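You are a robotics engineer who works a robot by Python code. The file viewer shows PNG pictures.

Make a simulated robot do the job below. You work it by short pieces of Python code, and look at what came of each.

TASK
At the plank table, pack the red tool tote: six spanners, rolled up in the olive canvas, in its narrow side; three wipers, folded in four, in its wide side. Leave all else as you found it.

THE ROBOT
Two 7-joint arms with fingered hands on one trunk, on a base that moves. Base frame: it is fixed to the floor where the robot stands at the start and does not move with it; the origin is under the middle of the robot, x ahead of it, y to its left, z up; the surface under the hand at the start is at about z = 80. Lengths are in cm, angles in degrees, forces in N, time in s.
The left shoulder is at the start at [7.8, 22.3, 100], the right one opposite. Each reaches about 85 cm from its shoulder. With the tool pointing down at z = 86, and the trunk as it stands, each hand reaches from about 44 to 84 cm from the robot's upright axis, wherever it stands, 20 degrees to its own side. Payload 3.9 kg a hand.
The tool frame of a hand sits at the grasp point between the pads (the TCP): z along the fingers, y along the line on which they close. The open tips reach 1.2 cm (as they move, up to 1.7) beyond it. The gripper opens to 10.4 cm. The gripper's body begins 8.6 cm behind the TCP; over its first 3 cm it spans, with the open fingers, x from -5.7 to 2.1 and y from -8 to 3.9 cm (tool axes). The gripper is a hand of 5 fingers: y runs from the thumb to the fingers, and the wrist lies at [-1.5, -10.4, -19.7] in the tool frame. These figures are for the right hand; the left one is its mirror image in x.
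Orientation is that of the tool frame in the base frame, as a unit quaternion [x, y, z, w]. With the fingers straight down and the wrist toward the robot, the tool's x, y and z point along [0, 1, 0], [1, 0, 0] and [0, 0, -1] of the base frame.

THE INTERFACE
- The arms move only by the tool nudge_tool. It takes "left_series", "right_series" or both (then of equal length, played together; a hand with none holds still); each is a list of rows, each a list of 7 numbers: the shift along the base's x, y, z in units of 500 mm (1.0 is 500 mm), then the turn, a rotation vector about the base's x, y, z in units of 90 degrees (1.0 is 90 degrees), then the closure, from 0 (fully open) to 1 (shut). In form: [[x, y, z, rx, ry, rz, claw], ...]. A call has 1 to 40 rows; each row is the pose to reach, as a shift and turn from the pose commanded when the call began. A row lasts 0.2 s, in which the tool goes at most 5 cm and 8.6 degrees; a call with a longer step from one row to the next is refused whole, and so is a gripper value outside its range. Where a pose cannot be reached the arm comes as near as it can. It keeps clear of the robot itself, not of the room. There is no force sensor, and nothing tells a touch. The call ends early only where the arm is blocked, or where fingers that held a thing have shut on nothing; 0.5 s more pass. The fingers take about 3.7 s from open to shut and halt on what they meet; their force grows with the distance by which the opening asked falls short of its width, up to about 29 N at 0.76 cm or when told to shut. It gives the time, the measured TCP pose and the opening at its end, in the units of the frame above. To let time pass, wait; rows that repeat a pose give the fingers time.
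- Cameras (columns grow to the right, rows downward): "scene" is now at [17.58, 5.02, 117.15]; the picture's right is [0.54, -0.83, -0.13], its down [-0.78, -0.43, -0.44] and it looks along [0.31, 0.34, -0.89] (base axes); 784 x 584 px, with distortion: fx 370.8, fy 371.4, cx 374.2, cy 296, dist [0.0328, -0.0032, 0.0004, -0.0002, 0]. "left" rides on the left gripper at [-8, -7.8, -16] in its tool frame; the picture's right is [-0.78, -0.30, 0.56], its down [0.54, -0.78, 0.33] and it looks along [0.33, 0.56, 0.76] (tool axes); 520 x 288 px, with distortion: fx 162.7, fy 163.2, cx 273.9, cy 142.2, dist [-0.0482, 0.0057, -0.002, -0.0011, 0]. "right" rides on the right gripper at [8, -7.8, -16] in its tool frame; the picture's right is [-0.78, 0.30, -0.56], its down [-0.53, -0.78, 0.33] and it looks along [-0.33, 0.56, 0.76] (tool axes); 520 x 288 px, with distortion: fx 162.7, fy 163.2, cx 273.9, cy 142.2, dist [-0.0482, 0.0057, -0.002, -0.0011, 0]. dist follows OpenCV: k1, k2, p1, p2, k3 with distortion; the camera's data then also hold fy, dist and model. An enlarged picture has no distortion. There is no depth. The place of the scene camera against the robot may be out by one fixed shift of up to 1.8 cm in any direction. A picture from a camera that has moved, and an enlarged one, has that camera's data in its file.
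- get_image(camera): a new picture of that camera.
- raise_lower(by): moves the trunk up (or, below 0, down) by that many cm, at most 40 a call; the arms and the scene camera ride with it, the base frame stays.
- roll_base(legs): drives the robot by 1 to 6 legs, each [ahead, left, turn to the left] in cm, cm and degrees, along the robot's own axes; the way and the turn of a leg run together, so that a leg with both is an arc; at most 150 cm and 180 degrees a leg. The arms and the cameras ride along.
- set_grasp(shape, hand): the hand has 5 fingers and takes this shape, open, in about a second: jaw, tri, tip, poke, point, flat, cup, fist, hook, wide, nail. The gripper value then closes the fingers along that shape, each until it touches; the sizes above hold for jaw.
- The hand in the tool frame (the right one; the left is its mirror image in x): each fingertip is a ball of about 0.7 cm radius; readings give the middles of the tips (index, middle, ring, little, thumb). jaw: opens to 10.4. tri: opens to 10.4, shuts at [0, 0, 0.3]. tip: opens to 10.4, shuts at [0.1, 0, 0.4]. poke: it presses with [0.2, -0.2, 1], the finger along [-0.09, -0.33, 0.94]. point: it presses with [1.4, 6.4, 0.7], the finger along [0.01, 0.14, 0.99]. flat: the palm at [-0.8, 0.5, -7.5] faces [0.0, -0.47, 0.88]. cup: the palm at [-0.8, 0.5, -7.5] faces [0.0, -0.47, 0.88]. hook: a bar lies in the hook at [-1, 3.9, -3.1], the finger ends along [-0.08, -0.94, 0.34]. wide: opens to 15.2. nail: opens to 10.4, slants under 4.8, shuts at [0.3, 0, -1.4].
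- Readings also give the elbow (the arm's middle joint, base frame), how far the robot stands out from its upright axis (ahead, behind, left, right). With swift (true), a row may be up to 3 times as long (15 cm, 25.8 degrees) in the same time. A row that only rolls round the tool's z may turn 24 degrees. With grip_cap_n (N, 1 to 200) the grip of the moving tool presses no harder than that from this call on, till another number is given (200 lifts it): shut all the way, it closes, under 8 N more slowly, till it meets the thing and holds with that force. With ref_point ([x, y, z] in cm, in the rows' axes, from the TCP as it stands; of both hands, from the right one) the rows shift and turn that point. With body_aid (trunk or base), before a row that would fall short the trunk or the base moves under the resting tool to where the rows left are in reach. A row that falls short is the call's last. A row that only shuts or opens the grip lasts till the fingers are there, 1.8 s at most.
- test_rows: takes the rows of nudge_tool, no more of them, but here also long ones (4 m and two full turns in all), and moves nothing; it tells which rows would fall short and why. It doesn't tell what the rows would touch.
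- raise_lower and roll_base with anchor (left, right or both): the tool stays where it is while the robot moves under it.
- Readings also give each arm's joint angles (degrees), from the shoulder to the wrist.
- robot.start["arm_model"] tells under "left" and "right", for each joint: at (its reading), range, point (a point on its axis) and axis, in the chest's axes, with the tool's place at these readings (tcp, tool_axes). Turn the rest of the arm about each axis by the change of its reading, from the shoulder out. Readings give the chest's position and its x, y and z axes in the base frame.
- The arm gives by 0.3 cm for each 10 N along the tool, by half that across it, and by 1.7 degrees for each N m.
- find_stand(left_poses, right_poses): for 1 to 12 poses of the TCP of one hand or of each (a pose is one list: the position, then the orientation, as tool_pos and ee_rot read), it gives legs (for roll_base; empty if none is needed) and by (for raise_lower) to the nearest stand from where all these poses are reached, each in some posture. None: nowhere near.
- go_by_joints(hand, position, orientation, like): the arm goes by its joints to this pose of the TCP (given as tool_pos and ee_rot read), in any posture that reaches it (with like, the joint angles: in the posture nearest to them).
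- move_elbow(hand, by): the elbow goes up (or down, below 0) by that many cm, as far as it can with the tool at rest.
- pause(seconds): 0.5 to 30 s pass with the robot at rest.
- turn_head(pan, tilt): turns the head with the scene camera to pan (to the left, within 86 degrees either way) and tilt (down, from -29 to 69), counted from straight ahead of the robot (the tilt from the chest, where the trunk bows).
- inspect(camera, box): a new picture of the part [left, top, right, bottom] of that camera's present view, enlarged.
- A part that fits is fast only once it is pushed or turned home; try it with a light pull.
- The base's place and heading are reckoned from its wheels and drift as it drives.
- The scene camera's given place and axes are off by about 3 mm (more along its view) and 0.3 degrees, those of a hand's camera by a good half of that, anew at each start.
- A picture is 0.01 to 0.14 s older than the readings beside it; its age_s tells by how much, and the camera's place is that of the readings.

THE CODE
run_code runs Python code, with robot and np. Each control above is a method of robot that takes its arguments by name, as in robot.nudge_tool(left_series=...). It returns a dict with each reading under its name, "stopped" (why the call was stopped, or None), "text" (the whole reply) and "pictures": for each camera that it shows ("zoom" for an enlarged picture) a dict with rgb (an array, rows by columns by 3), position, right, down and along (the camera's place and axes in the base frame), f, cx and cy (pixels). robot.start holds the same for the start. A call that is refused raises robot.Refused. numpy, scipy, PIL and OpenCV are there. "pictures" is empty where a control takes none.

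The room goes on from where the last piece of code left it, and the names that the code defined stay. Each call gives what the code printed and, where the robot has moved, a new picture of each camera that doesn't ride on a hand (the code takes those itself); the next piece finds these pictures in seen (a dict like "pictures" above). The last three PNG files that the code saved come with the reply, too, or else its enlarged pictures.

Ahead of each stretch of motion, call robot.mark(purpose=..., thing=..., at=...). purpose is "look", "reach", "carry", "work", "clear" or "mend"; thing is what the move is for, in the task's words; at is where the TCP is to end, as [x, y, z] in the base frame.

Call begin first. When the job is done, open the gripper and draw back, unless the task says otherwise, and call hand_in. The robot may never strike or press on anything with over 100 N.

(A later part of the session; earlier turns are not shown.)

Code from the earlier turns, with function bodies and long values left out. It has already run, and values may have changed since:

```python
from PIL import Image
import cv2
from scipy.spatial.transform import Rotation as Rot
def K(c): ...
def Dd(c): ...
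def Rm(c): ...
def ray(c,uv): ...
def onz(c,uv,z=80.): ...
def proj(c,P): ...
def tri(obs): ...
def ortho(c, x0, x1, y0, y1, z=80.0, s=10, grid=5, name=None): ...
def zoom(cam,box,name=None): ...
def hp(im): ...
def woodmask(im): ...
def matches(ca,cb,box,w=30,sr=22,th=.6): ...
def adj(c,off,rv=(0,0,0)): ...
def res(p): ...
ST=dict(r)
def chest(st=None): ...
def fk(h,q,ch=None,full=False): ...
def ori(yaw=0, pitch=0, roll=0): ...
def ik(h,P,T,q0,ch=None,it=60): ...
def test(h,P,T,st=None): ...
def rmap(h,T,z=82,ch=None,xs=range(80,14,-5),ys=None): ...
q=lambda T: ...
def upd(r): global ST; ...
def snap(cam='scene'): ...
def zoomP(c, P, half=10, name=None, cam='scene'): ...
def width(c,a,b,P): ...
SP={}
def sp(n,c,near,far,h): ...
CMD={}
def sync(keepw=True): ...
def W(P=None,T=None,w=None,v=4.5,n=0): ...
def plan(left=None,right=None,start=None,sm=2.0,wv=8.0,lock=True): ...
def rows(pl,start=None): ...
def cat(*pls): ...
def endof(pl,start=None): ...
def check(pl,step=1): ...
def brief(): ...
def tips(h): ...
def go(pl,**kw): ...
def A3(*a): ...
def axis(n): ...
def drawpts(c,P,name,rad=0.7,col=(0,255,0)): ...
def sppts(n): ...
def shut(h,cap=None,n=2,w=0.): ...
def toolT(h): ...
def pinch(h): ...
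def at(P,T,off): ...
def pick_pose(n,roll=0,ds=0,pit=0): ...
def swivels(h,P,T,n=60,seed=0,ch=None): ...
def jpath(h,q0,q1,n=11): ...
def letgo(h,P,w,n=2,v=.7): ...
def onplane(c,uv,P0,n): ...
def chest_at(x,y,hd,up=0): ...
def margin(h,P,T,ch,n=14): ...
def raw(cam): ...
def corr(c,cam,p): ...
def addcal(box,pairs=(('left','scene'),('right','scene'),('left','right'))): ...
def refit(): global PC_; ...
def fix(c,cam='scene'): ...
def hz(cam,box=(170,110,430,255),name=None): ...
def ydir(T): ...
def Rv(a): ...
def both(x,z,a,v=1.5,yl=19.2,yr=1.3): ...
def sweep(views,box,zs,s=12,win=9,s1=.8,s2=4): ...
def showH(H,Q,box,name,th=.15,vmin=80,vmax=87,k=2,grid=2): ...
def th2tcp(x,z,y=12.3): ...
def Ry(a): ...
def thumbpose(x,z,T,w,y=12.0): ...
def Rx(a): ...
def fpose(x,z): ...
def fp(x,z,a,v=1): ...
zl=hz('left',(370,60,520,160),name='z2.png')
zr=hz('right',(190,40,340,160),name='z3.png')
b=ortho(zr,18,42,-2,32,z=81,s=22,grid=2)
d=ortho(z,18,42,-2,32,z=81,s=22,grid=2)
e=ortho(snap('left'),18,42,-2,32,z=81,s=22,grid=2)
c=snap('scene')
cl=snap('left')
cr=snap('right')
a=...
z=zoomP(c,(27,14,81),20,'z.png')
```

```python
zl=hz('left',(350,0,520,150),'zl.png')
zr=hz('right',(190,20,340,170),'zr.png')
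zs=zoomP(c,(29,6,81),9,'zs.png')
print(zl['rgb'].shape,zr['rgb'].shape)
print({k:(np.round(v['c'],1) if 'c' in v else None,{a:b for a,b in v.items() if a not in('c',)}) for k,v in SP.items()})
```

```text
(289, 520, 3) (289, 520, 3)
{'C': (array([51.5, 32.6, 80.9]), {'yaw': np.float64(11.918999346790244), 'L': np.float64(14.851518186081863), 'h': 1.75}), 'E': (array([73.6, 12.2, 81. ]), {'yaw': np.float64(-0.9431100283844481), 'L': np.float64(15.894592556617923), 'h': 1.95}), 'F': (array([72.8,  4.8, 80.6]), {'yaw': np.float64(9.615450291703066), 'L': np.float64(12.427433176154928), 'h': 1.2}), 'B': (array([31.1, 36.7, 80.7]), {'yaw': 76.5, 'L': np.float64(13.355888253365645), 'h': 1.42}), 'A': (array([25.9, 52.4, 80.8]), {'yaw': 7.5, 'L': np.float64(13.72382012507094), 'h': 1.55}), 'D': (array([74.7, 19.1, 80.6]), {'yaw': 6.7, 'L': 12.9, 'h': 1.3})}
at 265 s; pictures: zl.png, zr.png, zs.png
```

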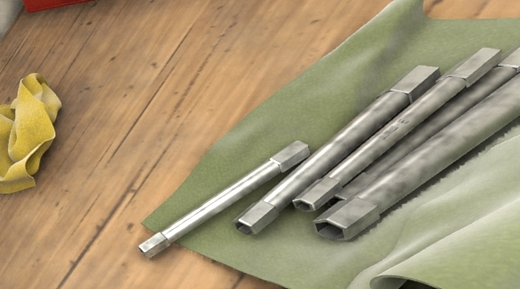

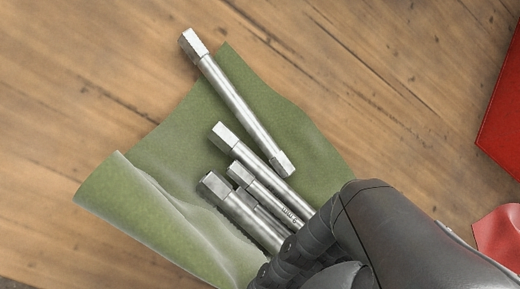

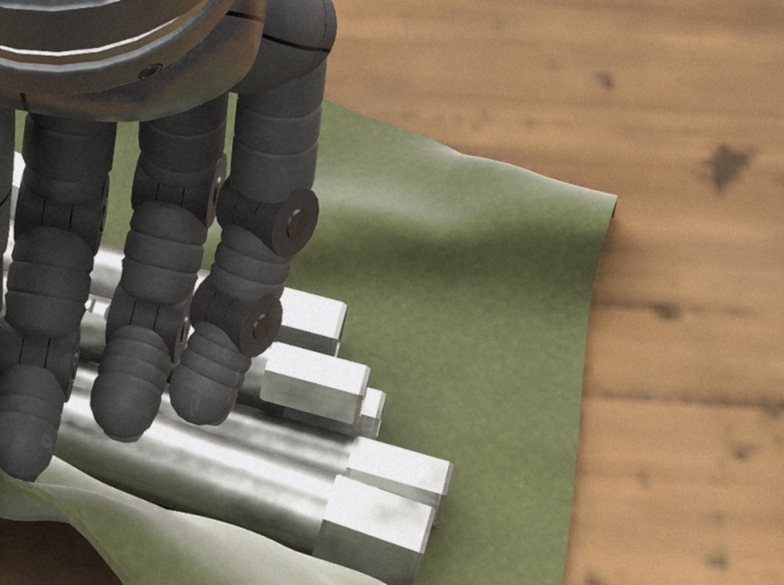

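```python
def big(z,box,name,f=4):
    l,t,r,b=box;im=cv2.resize(np.ascontiguousarray(z['rgb'][t:b,l:r]),None,fx=f,fy=f,interpolation=cv2.INTER_CUBIC)
    for x in range((l//20+1)*20,r,20):
        cv2.line(im,((x-l)*f+f//2,0),((x-l)*f+f//2,8),(0,255,255),1);cv2.putText(im,str(x),((x-l)*f-12,22),0,.45,(0,255,255),1,cv2.LINE_AA)
    for y in range((t//20+1)*20,b,20):
        cv2.line(im,(0,(y-t)*f+f//2),(8,(y-t)*f+f//2),(0,255,255),1);cv2.putText(im,str(y),(10,(y-t)*f+6),0,.45,(0,255,255),1,cv2.LINE_AA)
    Image.fromarray(im).save(name)
big(zl,(120,30,520,289),'a.png',3)
big(zr,(60,10,380,289),'b.png',3)
zs2=zoomP(c,(28,21,81),9,'zs2.png')
```

```text
at 265 s; pictures: a.png, b.png, zs2.png
```

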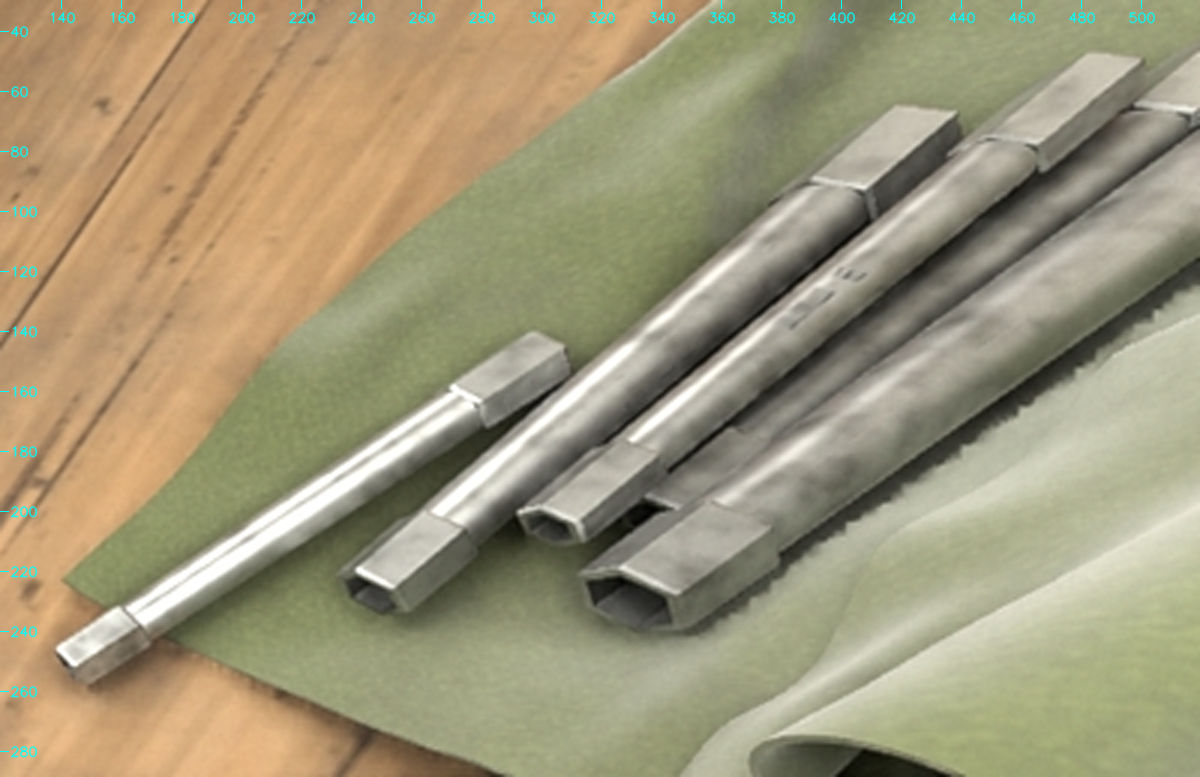

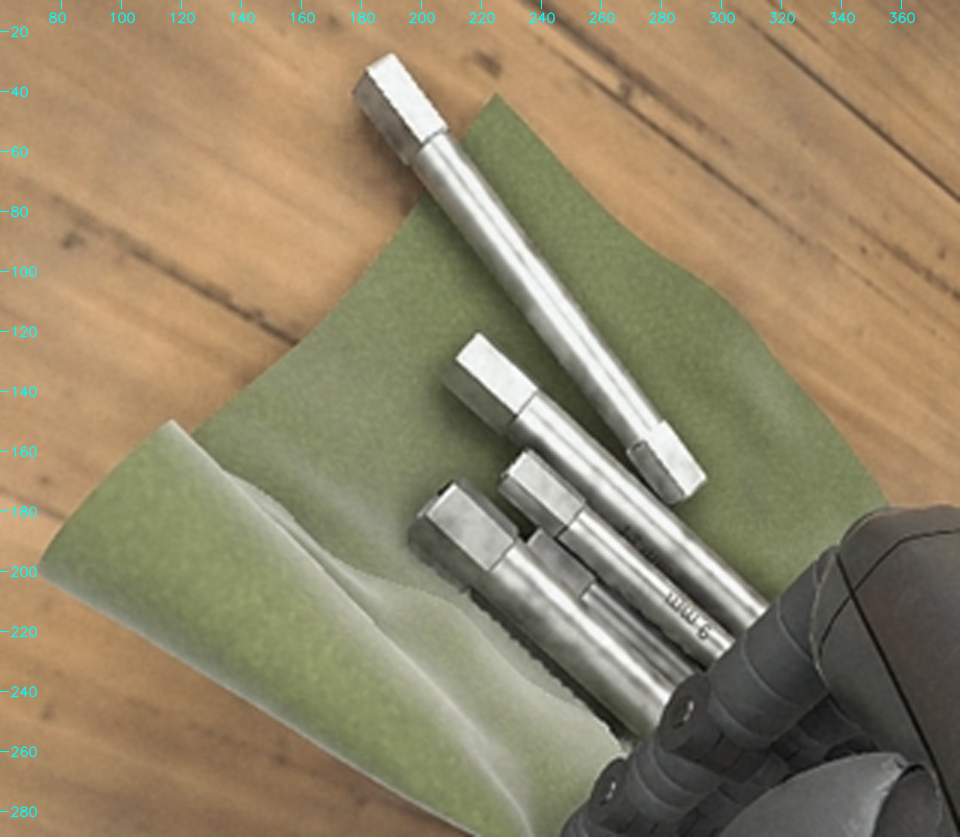

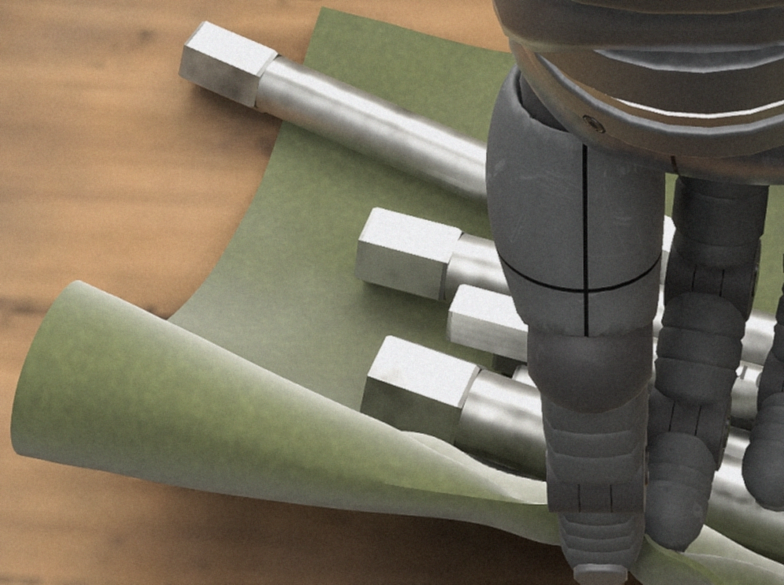

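```python
for nm,l in dict(
 strayL=[(zl,(144,252)),(zr,(184,35.5)),(zs2,(193,52))],
 strayR=[(zl,(302,149)),(zr,(288,171))],
 farL=[(zl,(244,227)),(zr,(213,128)),(zs2,(366,244))],
 farR=[(zl,(428,75)),(zs,(341,331))],
 DL=[(zl,(303,204)),(zr,(231,165)),(zs2,(456,313))],
 DR=[(zl,(490,57)),(zs,(364,397))],
 EL=[(zl,(329,229)),(zr,(206,180)),(zs2,(375,378))],
 corner=[(zl,(141,222)),(zr,(225,40)),(zs2,(322,8))],
 ridgeL=[(zr,(116,150)),(zs2,(78,281))],
 ridgeL2=[(zr,(73,197)),(zs2,(14,452))]).items():
    print(nm,tri(l))
```

```text
strayL (array([34.13, 27.75, 80.93]), [0.056392954828936796, 0.08556273741864565, 0.03484257933618199])
strayR (array([30.25, 14.57, 81.1 ]), [0.14340038554889217, 0.14340038554888823])
farL (array([29.37, 22.05, 80.93]), [0.024951482184145567, 0.0668030636071779, 0.043764087715991905])
farR (array([27.61,  7.21, 81.09]), [0.20452219024148874, 0.20452219024149887])
DL (array([27.38, 19.3 , 81.83]), [0.009520295256705537, 0.10167168806041285, 0.09633510617971067])
DR (array([25.66,  6.5 , 81.87]), [0.09699944555255718, 0.09699944555256305])
EL (array([25.17, 20.5 , 82.09]), [0.09674205853194243, 0.23865668975003854, 0.17467859983317502])
corner (array([36.56, 25.17, 80.39]), [0.04126480857327039, 0.09400511345262168, 0.05302331381420173])
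ridgeL (array([22.32, 25.4 , 88.75]), [0.060455510239095255, 0.06045551023908988])
ridgeL2 (array([19.1 , 25.92, 87.4 ]), [0.020389512795807984, 0.020389512795791414])
at 265 s; pictures: none, as the robot has not moved
```

```python
zl2=hz('left',(420,110,520,180),'a.png')
zr2=hz('right',(160,85,280,180),'b.png')
big(zl2,(0,0,520,289),'a.png',2);big(zr2,(0,0,520,289),'b.png',2)
print(np.round(ST['left_fingertips'],2),np.round(ST['right_fingertips'],2))
print(ST.keys())
```

```text
[[-0.04  3.24  0.36]
 [ 0.87 -0.47 -4.68]
 [ 2.55 -0.71 -5.46]
 [ 3.75 -0.94 -6.14]
 [ 0.01 -3.16  0.31]] [[ 0.64 -0.06  0.3 ]
 [-1.03 -0.36  0.29]
 [-2.83  1.01 -0.07]
 [-4.2   0.18 -1.17]
 [ 0.14 -1.41  0.21]]
dict_keys(['stopped', 'text', 't', 'left_tool_pos', 'left_ee_rot', 'left_grip_width', 'left_shape', 'left_fingertips', 'left_joint angles', 'left_elbow', 'right_tool_pos', 'right_ee_rot', 'right_grip_width', 'right_shape', 'right_fingertips', 'right_joint angles', 'right_elbow', 'trunk travel left (down, up)', 'robot x, y, heading', 'stands out', 'chest position', 'chest axes', 'head pan, tilt', 'pictures', "left joints allow a turn about the tool's z of", "right joints allow a turn about the tool's z of", 'stopped in row 5 (left hand)', 'stopped in row 15 (left hand)', 'left hand out of reach, approached as far as the arm can'])
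at 265 s; pictures: a.png, b.png
```

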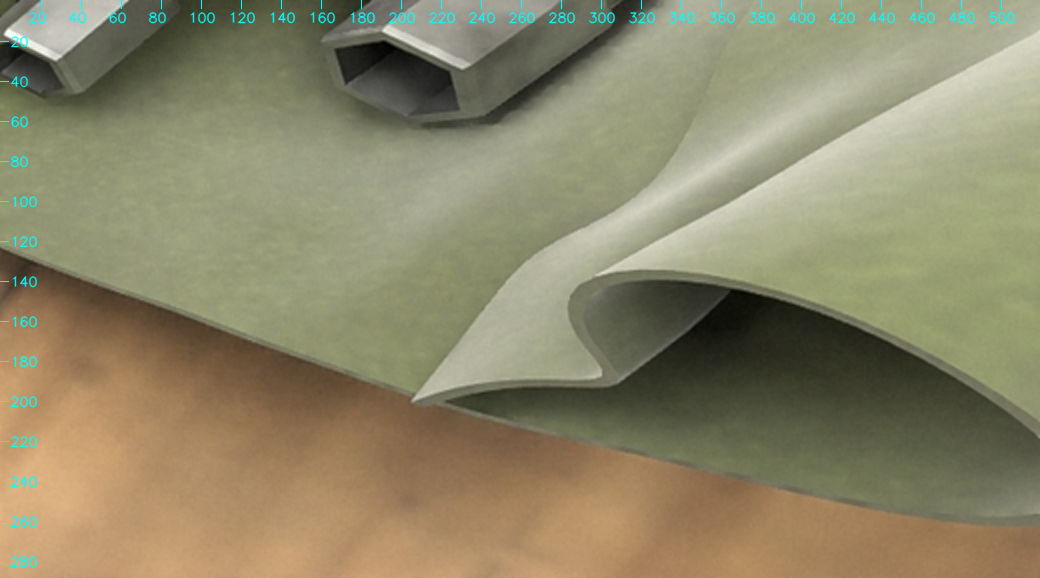

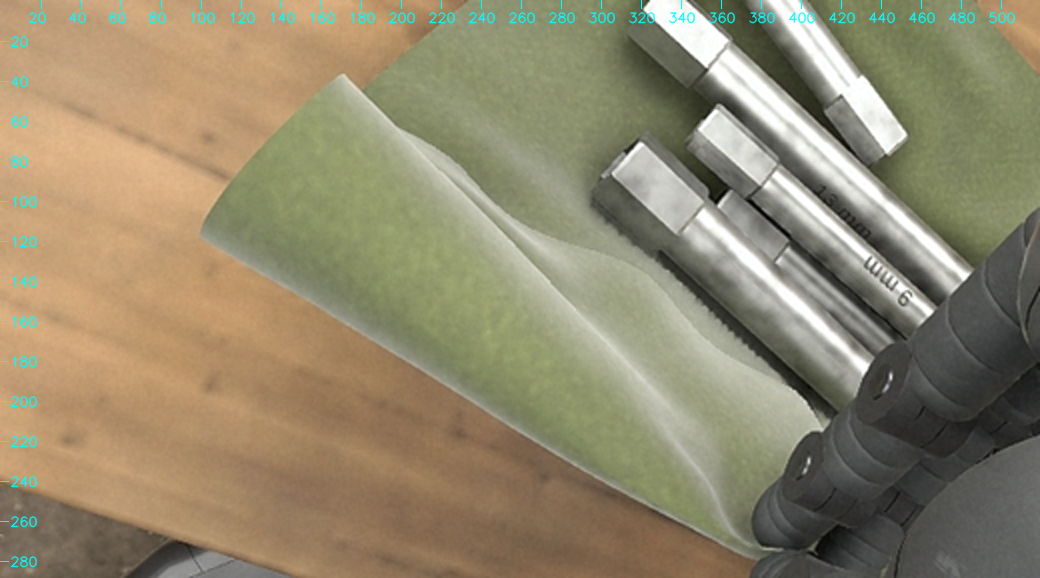

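```python
print(tri([(zl2,(206,200)),(zr2,(200,63))]))
E_r=[(200,63),(220,77),(240,100),(262,114),(290,122),(320,133),(345,160),(370,181),(400,196),(411,212)]
E_l=np.array([(206,200),(235,163),(262,131),(290,114),(320,98),(338,75),(352,45),(362,15)],float)
# dense polyline in left view
tt=np.linspace(0,len(E_l)-1,150);EL=np.c_[np.interp(tt,range(len(E_l)),E_l[:,0]),np.interp(tt,range(len(E_l)),E_l[:,1])]
for uv in E_r:
    res=[tri([(zr2,uv),(zl2,tuple(p))]) for p in EL]
    i=int(np.argmin([r[1][0] for r in res]));print(uv,np.round(res[i][0],1),round(res[i][1][0],2))
print(tri([(zl2,(308,191)),(zr2,(172,38))]), tri([(zl2,(285,155)),(zr2,(172,38))]))
```

```text
(array([22.65, 25.08, 82.3 ]), [0.34861486623245, 0.3486148662324483])
(200, 63) [22.6 24.6 85. ] 0.0
(220, 77) [22.7 23.8 84.5] 0.0
(240, 100) [22.5 22.7 82. ] 0.0
(262, 114) [22.3 21.5 83.8] 0.0
(290, 122) [22.7 20.3 84. ] 0.01
(320, 133) [23.  18.8 82.8] 0.17
(345, 160) [22.9 16.2 78.8] 0.26
(370, 181) [23.  13.1 74. ] 0.51
(400, 196) [23.3  9.1 68.4] 1.2
(411, 212) [23.1  5.3 62.5] 1.31
(array([22.06, 25.73, 87.34]), [0.543034620201238, 0.5430346202012414]) (array([22.39, 25.51, 87.7 ]), [0.12784441333625596, 0.12784441333624377])
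at 265 s; pictures: none, as the robot has not moved
```

```python
pr=pinch('right');T0=CMD['right'][1]
pw=np.array(ST['right_tool_pos'])+Rot.from_quat(ST['right_ee_rot']).as_matrix()@pr
print(pr,pw)
def rp(x,z,pit,y=None,yaw=-4):
    T=ori(yaw,pit);return at((x,pw[1] if y is None else y,z),T,pr),T
def lp(Q,yaw,pit=0,roll=0):
    T=ori(yaw,pit,roll);return at(Q,T,(0,0,0.35)),T
print('roll sign: wrist at',ori(0,0,15)@A3(1.5,-10.4,-19.7))
for a in [(20.4,89.7,-40),(18,86,-45),(17,85.6,-55),(21,85.6,-50)]:
    t=test('right',*rp(*a));print(a,' / '.join(l for l in t['text'].split('\n') if 'fingertips' not in l)[:400])
```

```text
[ 0.39 -0.73  0.26] [19.2  14.18 89.18]
roll sign: wrist at [-10.4   -3.65  19.42]
(20.4, 89.7, -40) every row is in reach
(18, 86, -45) right hand would fall short: row 1 (row 1: joint 2, 6 at its end (1 is at the shoulder); short by 0.5 cm and 8.0 degrees; another posture of the arm reaches the last pose; with body_aid the robot looks for a place from which the rows are in reach)
(17, 85.6, -55) right hand would fall short: row 1 (row 1: joint 2, 6 at its end (1 is at the shoulder); short by 1.0 cm and 19.0 degrees; another posture of the arm reaches the last pose; with body_aid the robot looks for a place from which the rows are in reach)
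(21, 85.6, -50) right hand would fall short: row 1 (row 1: joint 2, 6 at its end (1 is at the shoulder); short by 0.3 cm and 9.0 degrees; another posture of the arm reaches the last pose; with body_aid the robot looks for a place from which the rows are in reach)
at 265 s; pictures: scene
```

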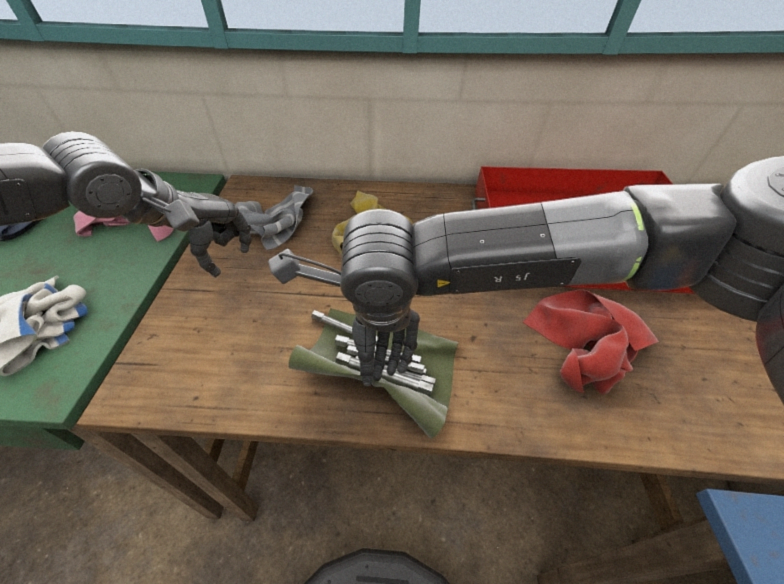

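```python
for a in [(20.4,89.7,-38,None,0),(18,86,-35,None,0),(18,86,-40,None,5),(18,86,-45,None,10),(21,85.6,-42,None,0),(21,85.6,-48,None,8)]:
    t=test('right',*rp(*a));print(a,' / '.join(l for l in t['text'].split('\n') if 'fingertips' not in l)[:140])
sL=A3(34.13,27.75,81.3);ax=A3(.282,.959,0)
e=A3(32.0,20.3,81.3)
L=[W(*lp(sL+ax*4+A3(0,0,3.5),-16.4,5,-12),w=.6),W(*lp(sL+ax*1.8,-16.4,5,-12),w=.6,v=2.5),W(*lp(sL+ax*.4,-16.4,5,-12),w=.6,v=2)]
R=[W(*rp(20.4,89.7,-36,None,0),w=0)]
pl=plan(left=L,right=R,lock=False);check(pl)
L2=[W(*lp(e+ax*.4,-10,5,-12),v=1.6),W(*lp(e+A3(.6,1.2,2.5),-10,5,-12),v=2.5),W(*lp((34.2,13.3,83.6),-7,8,-12),w=0.6,v=3),W(*lp((33.6,13.2,81.25),-7,8,-12),v=2),W(*lp((26.5,14,81.25),-7,8,-12),v=1.6)]
R2=[W(),W(),W(),W(),W(*rp(18,86,-38,None,5))]
pl2=plan(left=L2,right=R2,start=endof(pl));check(cat(pl,pl2))
```

```text
(20.4, 89.7, -38, None, 0) every row is in reach
(18, 86, -35, None, 0) every row is in reach
(18, 86, -40, None, 5) every row is in reach
(18, 86, -45, None, 10) right hand would fall short: row 1 (row 1: joint 2, 6 at its end (1 is at the shoulder); short by 0.2 cm and 4.0 degrees; another posture of
(21, 85.6, -42, None, 0) every row is in reach
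(21, 85.6, -48, None, 8) every row is in reach
rows 13 step 1 | every row is in reach
rows 30 step 1 | every row is in reach
at 265 s; pictures: scene
```

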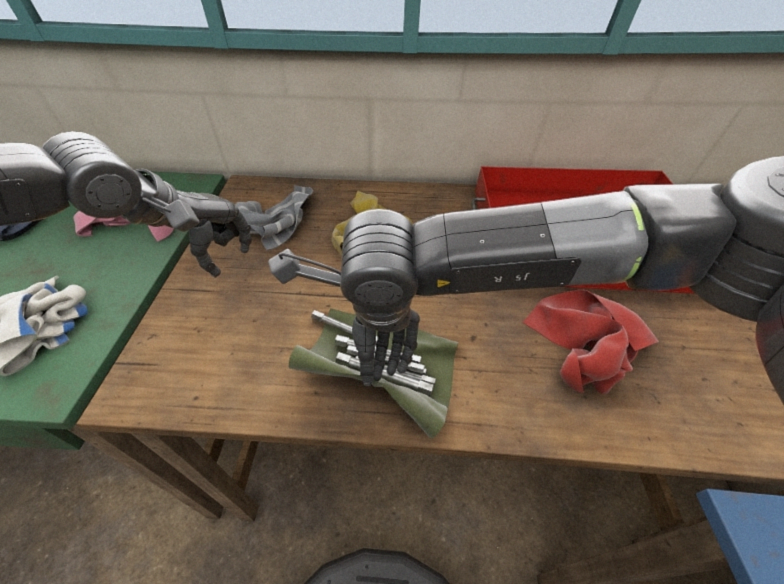

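```python
L=[W(*lp(sL+ax*4+A3(0,0,3.5),-16.4,5,-12),w=.6),W(*lp(sL+ax*1.8,-16.4,5,-12),w=.6,v=2.5),W(*lp(sL+ax*.4,-16.4,5,-12),w=.6,v=2),W(*lp(e+ax*.5,-10,5,-12),v=1.6)]
R=[W(*rp(20.4,89.7,-36,None,0),w=0,n=8),W(n=.01),W(n=.01),W(n=.01)]
pl=plan(left=L,right=R,wv=7);t=check(pl)
if 'every row' in t['text']:
    robot.mark(purpose='mend',thing='stray spanner back onto the olive canvas',at=list(pl['left'][-1][0]))
    go(pl);brief()
c=snap('scene');cl=snap('left');cr=snap('right')
a=np.vstack([cv2.resize(cl['rgb'],None,fx=2,fy=2,interpolation=cv2.INTER_CUBIC),cv2.resize(cr['rgb'],None,fx=2,fy=2,interpolation=cv2.INTER_CUBIC)])
Image.fromarray(a).save('h.png')
z=zoomP(c,(27,14,81),20,'z.png')
```

```text
rows 18 step 1 | every row is in reach
t 269.4 rows 18 wall 72
left [32.16, 20.84, 81.76] ypr [ -9.84   5.   -12.18] w 0.45 q [92.3, 36.2, -116.6, 99.3, 57.1, -36.8, 70.7] elb [8.2, 49.4, 115.3] err [-0.02 -0.01  0.12]
right [20.79, 13.96, 90.52] ypr [  0.25 -36.     0.  ] w 0.0 q [100.6, -13.3, -128.3, 120.9, -144.5, 115.3, -30.9] elb [18.4, -3.2, 119.5] err [-0.05  0.17  0.18]
at 269 s; pictures: scene, h.png, z.png
```

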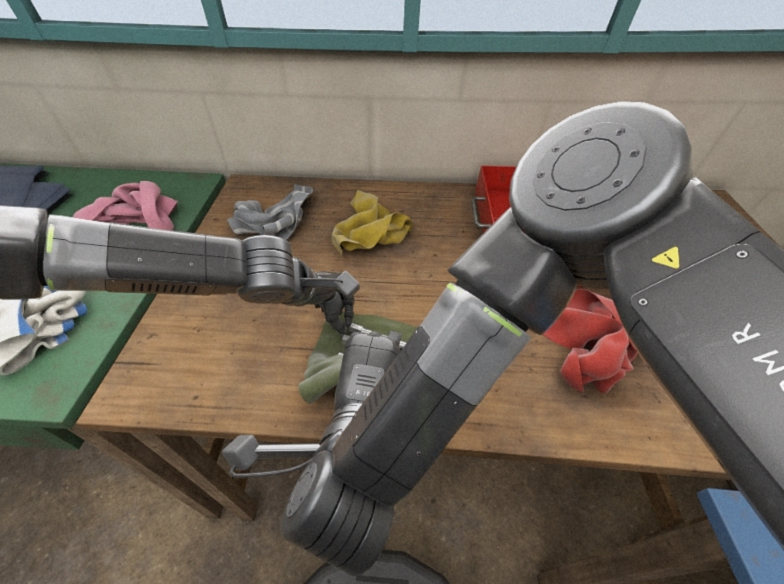

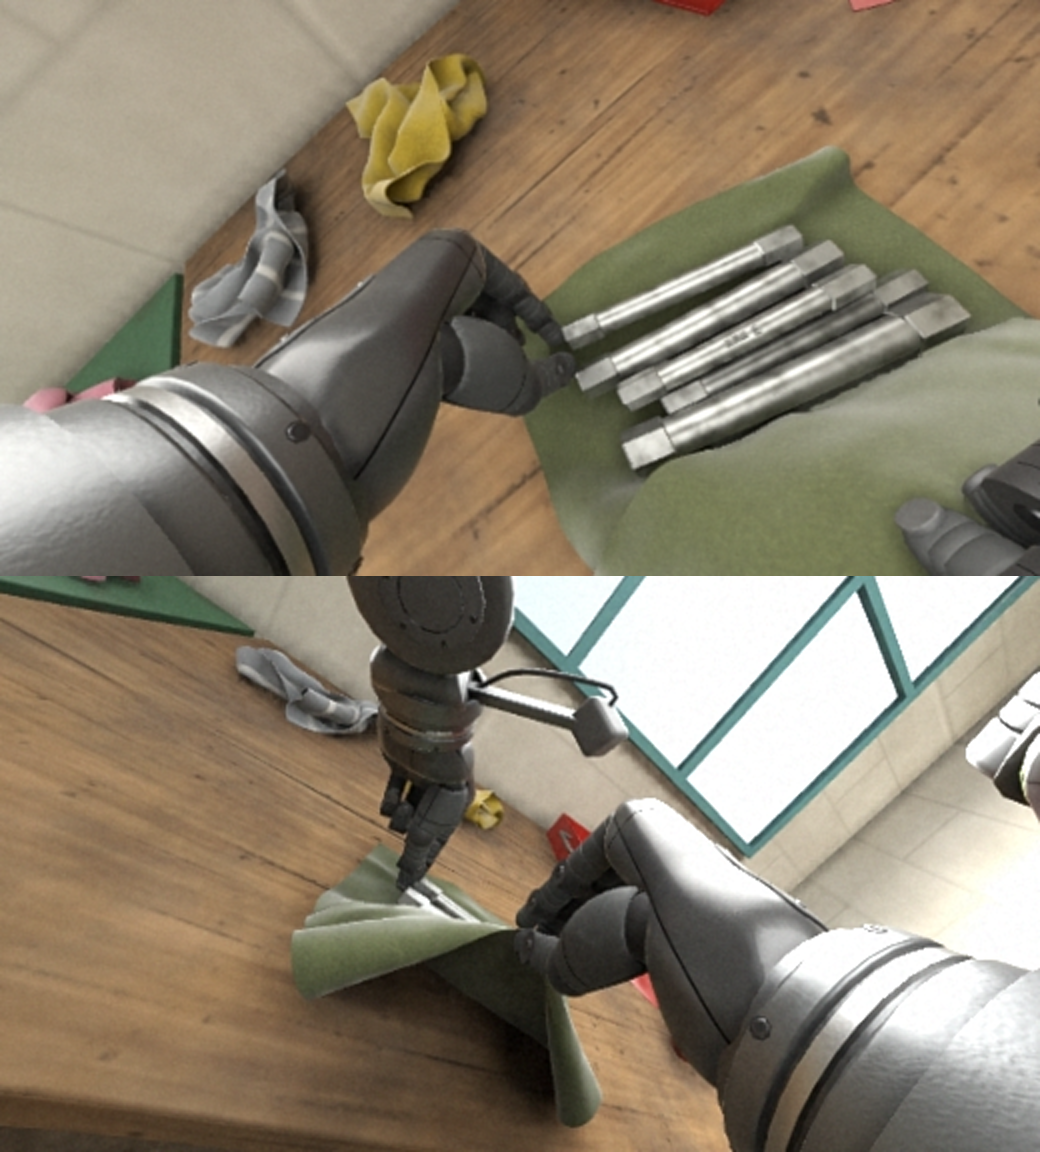

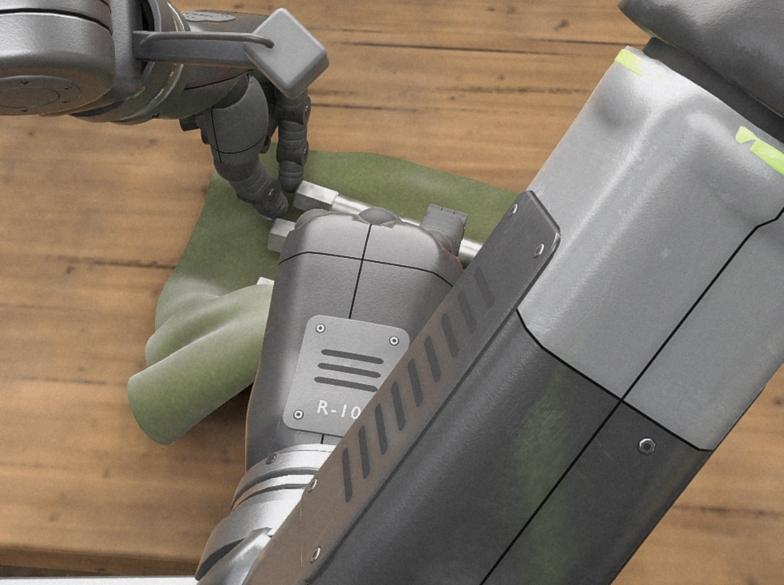

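```python
zl=hz('left',(250,60,520,280),'a.png')
big(zl,(0,0,520,289),'a.png',2)
ortho(cl,16,40,-2,28,81.2,30,2,'b.png')
zr=hz('right',(130,120,320,290));big(zr,(0,0,520,289),'c.png',2)
print(cl['position'],cr['position'])
```

```text
Traceback (most recent call last):
  File "code121", line 4, in <module>
    zr=hz('right',(130,120,320,290));big(zr,(0,0,520,289),'c.png',2)
  File "code50", line 33, in hz
    def hz(cam,box=(170,110,430,255),name=None): return fix(_zoom(cam,box,name),cam)
                                                            ~~~~~^^^^^^^^^^^^^^
  File "code4", line 5, in zoom
    z=robot.inspect(camera=cam,box=[int(b) for b in box])['pictures']['zoom']
      ~~~~~~~~~~~~~^^^^^^^^^^^^^^^^^^^^^^^^^^^^^^^^^^^^^^
Refused: 290 is not a number from 0 to 288
at 269 s; pictures: a.png, b.png
```

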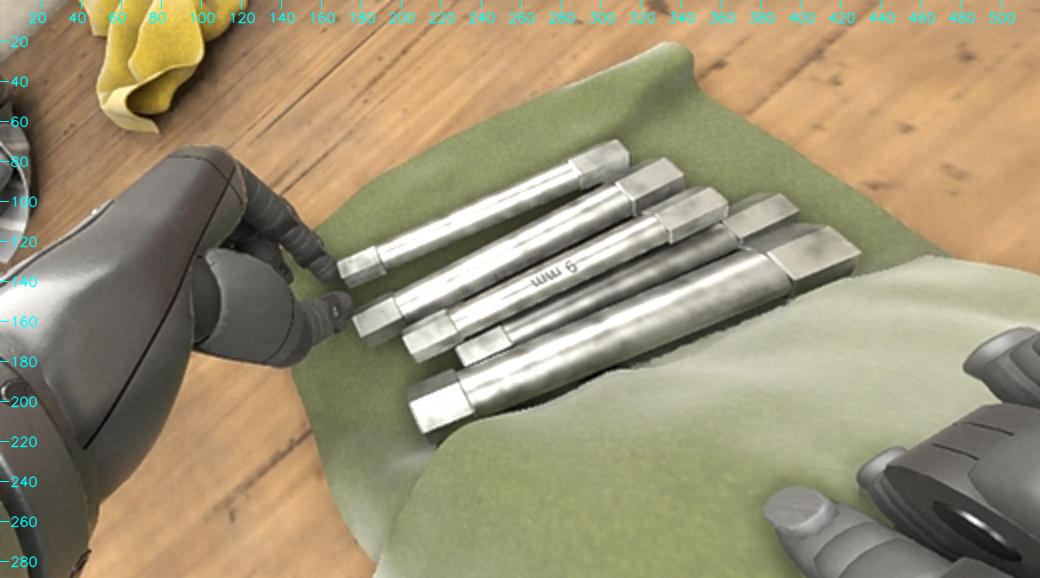

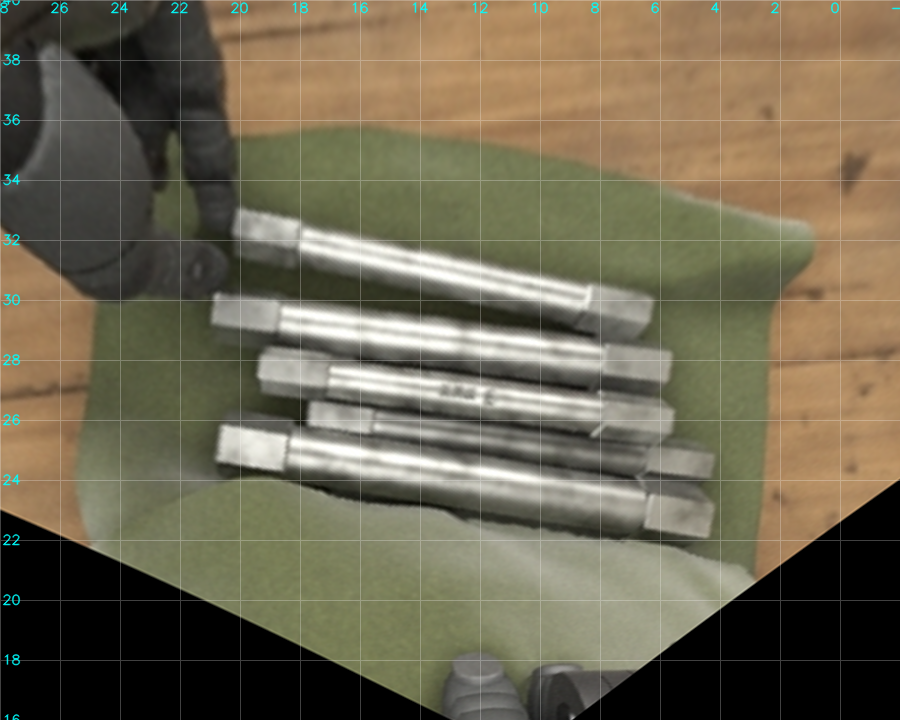

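```python
zr=hz('right',(135,125,275,215));big(zr,(0,0,520,289),'c.png',2)
zs=zoomP(c,(25,21,84),9,'zs.png')
print(cl['position'],cr['position'])
```

```text
[25.27 17.57 99.69] [ 4.89 21.86 98.96]
at 269 s; pictures: c.png, zs.png
```

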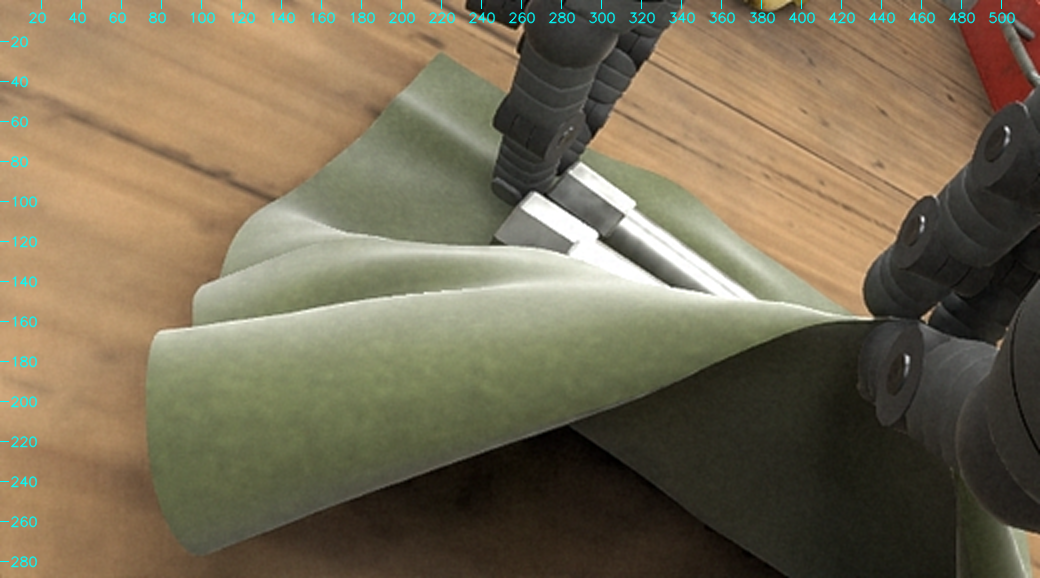

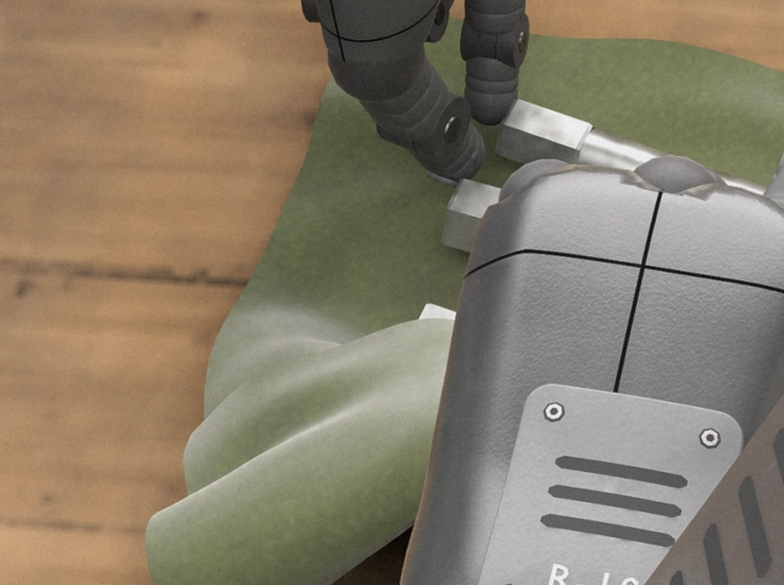

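```python
def curvetri(ca,pa,cb,pb):
    pb=np.array(pb,float);tt=np.linspace(0,len(pb)-1,200);B=np.c_[np.interp(tt,range(len(pb)),pb[:,0]),np.interp(tt,range(len(pb)),pb[:,1])]
    for uv in pa:
        res=[tri([(ca,uv),(cb,tuple(p))]) for p in B]
        i=int(np.argmin([r[1][0] for r in res]));print(uv,np.round(res[i][0],1),round(res[i][1][0],2))
curvetri(zr,[(98,143),(135,127),(170,117),(220,122),(270,124),(300,133),(330,142),(380,149),(420,155)],zl,[(187,288),(195,262),(205,240),(228,212),(260,207),(305,184),(350,170),(400,150),(450,130),(475,128)])
print(tri([(zs,(430,304)),(zl,(204,192))]))
```

```text
(98, 143) [21.7 25.  82. ] 0.07
(135, 127) [22.  24.3 83.2] 0.01
(170, 117) [22.5 23.5 83.9] 0.01
(220, 122) [23.5 21.9 84. ] 0.01
(270, 124) [24.1 20.1 84.6] 0.01
(300, 133) [24.3 18.8 84.8] 0.01
(330, 142) [23.9 17.6 85.4] 0.02
(380, 149) [23.8 15.7 86.5] 0.03
(420, 155) [23.6 14.  87.3] 0.0
(array([26.32, 20.36, 81.77]), [0.23629274294962074, 0.23629274294961788])
at 269 s; pictures: none, as the robot has not moved
```

```python
L=[W(*lp(e+ax*1.1+A3(.2,0,.6),-10,5,-12),v=1.5),W(*lp(e+A3(1,.3,2.3),-10,5,-12),v=2.5),W(*lp((34.0,13.4,83.3),-7,3,-12),v=3.5),W(*lp((33.8,12.8,81.35),-7,3,-12),v=2),W(*lp((32.7,12.9,81.35),-7,3,-12),v=1.2),W(*lp((29.5,13.2,81.35),-7,3,-12),v=1.1)]
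R=[W(n=.01)]*5+[W(*rp(20.3,87.5,-38,None,2))]
pl=plan(left=L,right=R);t=check(pl)
def views(P=(24,14,82),half=16):
    global c,cl,cr
    c=snap('scene');cl=snap('left');cr=snap('right')
    a=np.vstack([cv2.resize(cl['rgb'],None,fx=2,fy=2,interpolation=cv2.INTER_CUBIC),cv2.resize(cr['rgb'],None,fx=2,fy=2,interpolation=cv2.INTER_CUBIC)])
    Image.fromarray(a).save('h.png')
if 'every row' in t['text']:
    robot.mark(purpose='work',thing='six spanners pushed together into the fold of the olive canvas',at=list(pl['left'][-1][0]))
    go(pl);brief()
views();ortho(cl,12,40,-2,28,81.2,30,2,'b.png');
```

```text
rows 11 step 1 | every row is in reach
t 272.1 rows 11 wall 60
left [29.55, 13.27, 81.92] ypr [ -6.93   3.02 -12.07] w 0.68 q [88.3, 28.6, -112.4, 105.4, 42.8, -48.6, 90.3] elb [10.6, 45.8, 113.4] err [ 0.02 -0.    0.23]
right [20.68, 13.94, 88.28] ypr [  1.87 -37.79   0.05] w 0.0 q [97.9, -15.5, -133.2, 119.1, -148.0, 115.4, -28.4] elb [18.1, -2.1, 117.9] err [-0.06  0.13  0.13]
at 272 s; pictures: scene, h.png, b.png
```

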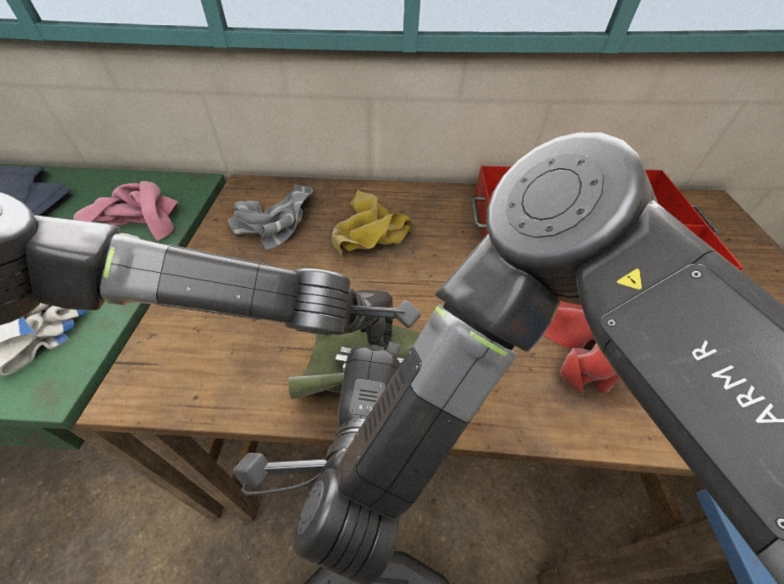

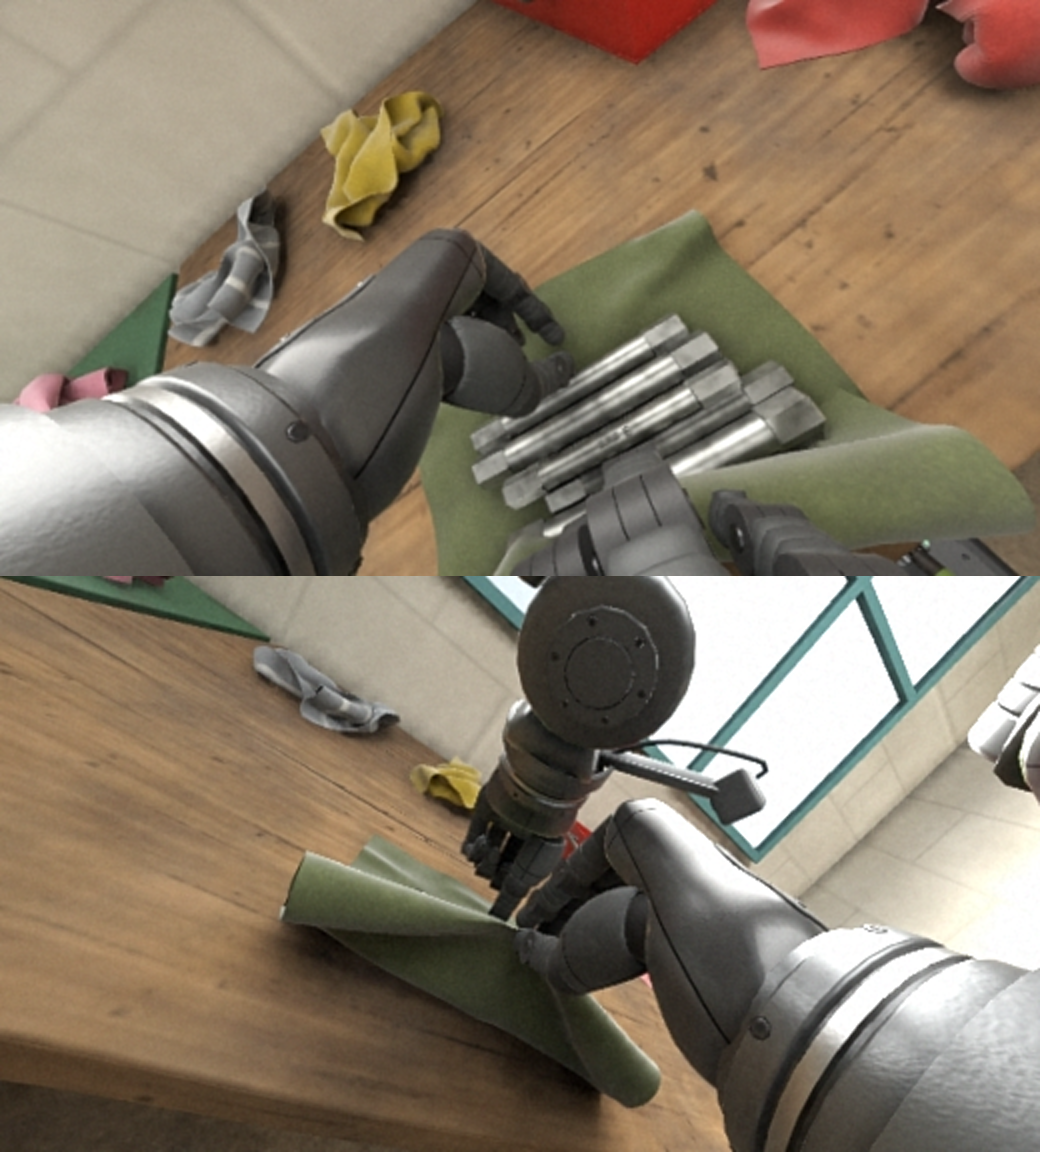

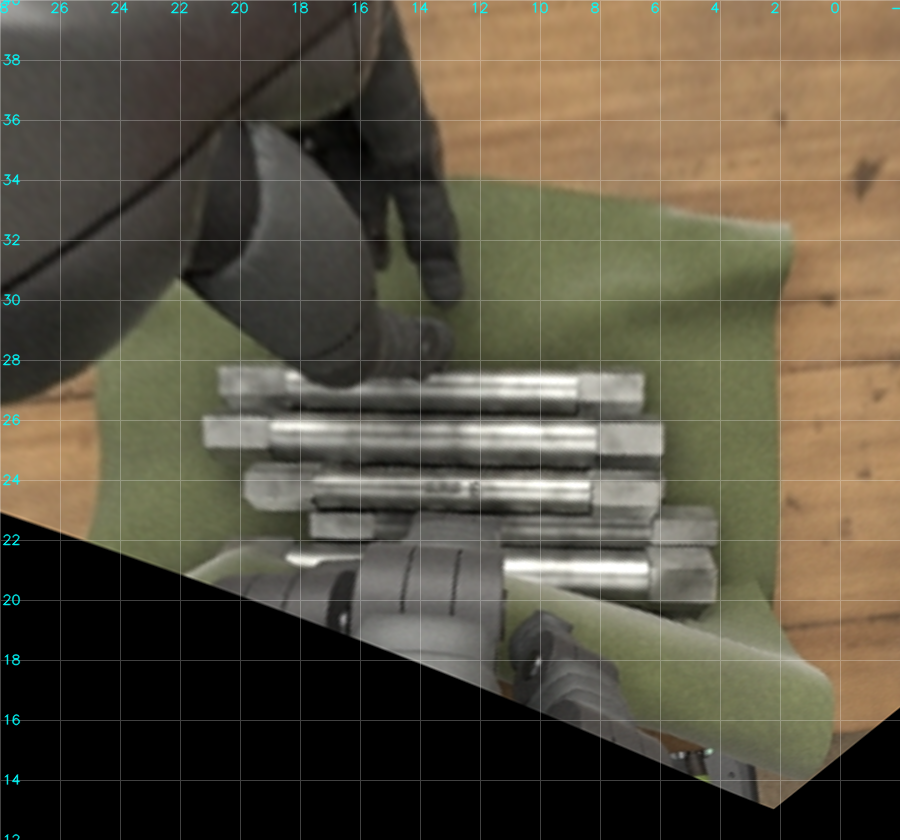

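```python
zl=hz('left',(330,150,520,288));big(zl,(0,0,520,289),'a.png',2)
zl2=hz('left',(210,195,350,288));big(zl2,(0,0,520,289),'b.png',2)
zs=zoomP(c,(23,21,84),9,'zs.png')
print(cl['position'],cr['position'])
```

```text
[22.18  9.72 99.59] [ 4.29 21.32 96.25]
at 272 s; pictures: a.png, b.png, zs.png
```

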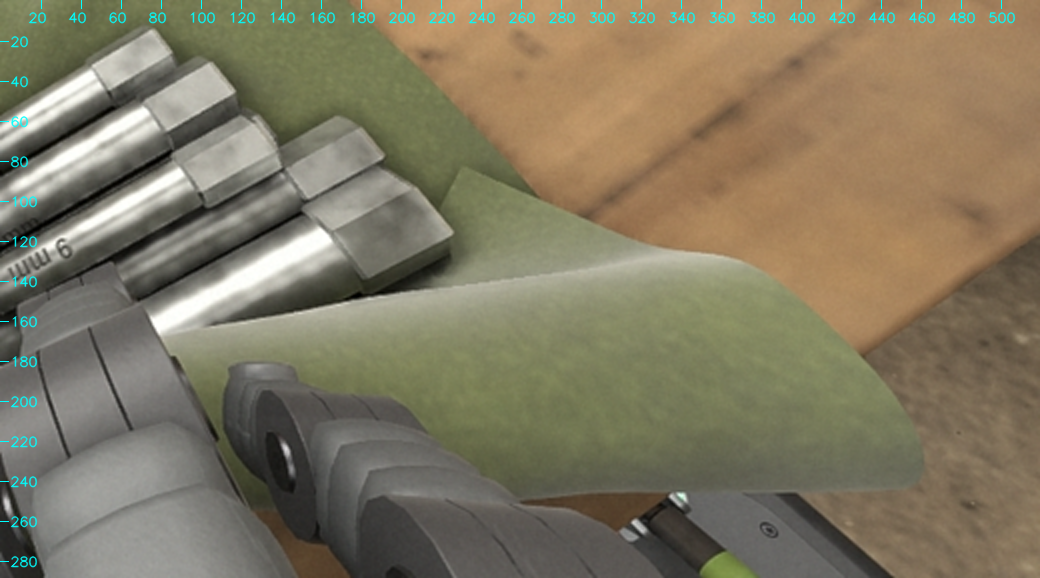

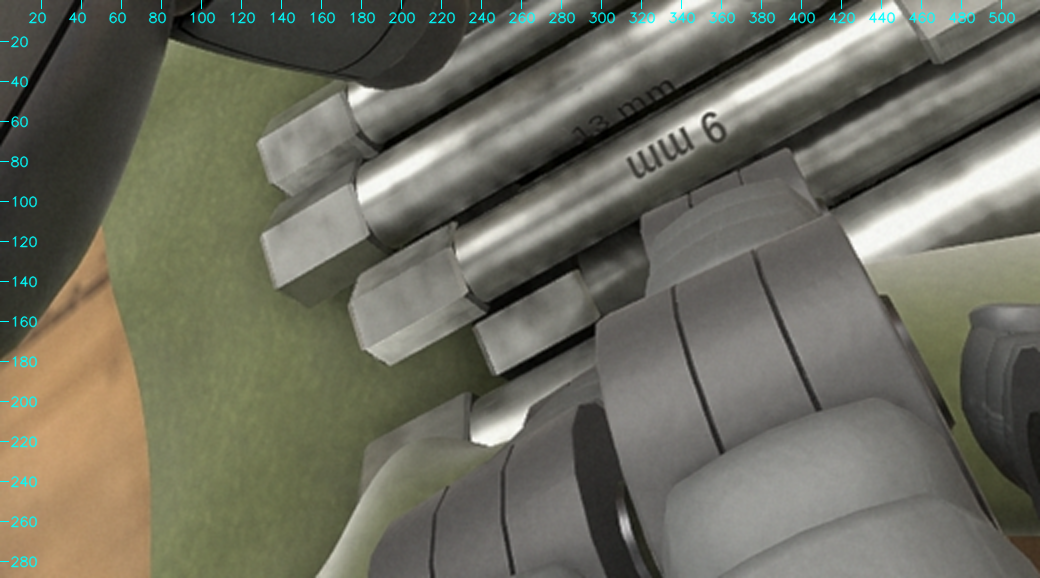

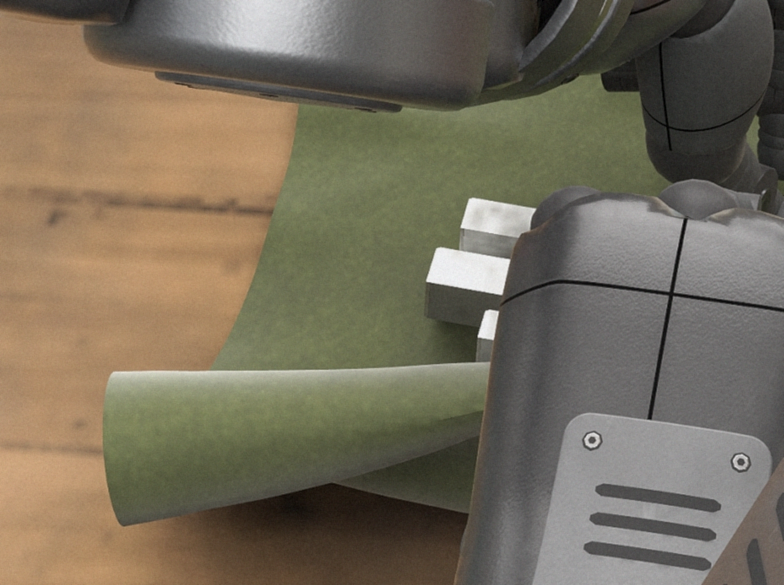

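```python
def lidx(x,y,w,zi=80.45,zt=81.1,yaw=-4,roll=-12):
    pit=np.degrees(np.arcsin((zt-zi)/(w+1.5)));T=ori(yaw,pit,roll)
    return at((x,y,zi),T,(0,w/2+.75,.36)),T
print(np.round(tips('left'),2),np.round(tips('right'),2))
L=[W(*lidx(30.9,13.2,.7),w=.7,v=1.0),W(*lidx(34.9,13.2,.7),v=1.5),W(*lidx(36.9,13.2,.7),v=1.5),W(*lidx(38.9,13.2,.7),v=1.5)]
R=[W(n=.01),W(*rp(20.4,86.4,-22,None,0)),W(*rp(20.5,84.7,-12,None,-1)),W(*rp(20.8,81.9,-4,None,-2))]
pl=plan(left=L,right=R,wv=7);t=check(pl)
if 'every row' in t['text']:
    robot.mark(purpose='mend',thing='olive canvas: lay the curled flap flat',at=list(pl['right'][-1][0]))
    go(pl);brief()
views();ortho(cl,10,48,-2,28,80.5,24,2,'b.png');z=zoomP(c,(27,14,81),20,'z.png')
```

```text
[[30.51 13.   81.48]
 [29.53 15.11 86.33]
 [29.54 16.93 86.76]
 [29.58 18.09 87.25]
 [28.4  13.27 81.77]] [[20.8  14.58 88.01]
 [20.61 12.91 87.83]
 [21.53 11.14 88.95]
 [20.24  9.72 89.31]
 [19.69 14.05 87.25]]
rows 10 step 1 | every row is in reach
t 274.9 rows 10 wall 49
left [37.91, 13.2, 81.43] ypr [ -3.8   17.12 -12.08] w 0.7 q [88.7, 15.6, -109.8, 71.7, 82.9, -48.0, 56.4] elb [13.9, 39.2, 113.5] err [-0.05 -0.14  0.32]
right [21.42, 13.84, 82.3] ypr [-1.7  -3.97 -0.18] w 0.0 q [89.5, 4.1, -116.3, 111.9, -138.4, 90.4, -52.8] elb [20.9, -12.5, 113.7] err [-0.08  0.07  0.09]
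at 275 s; pictures: scene, h.png, b.png, z.png
```

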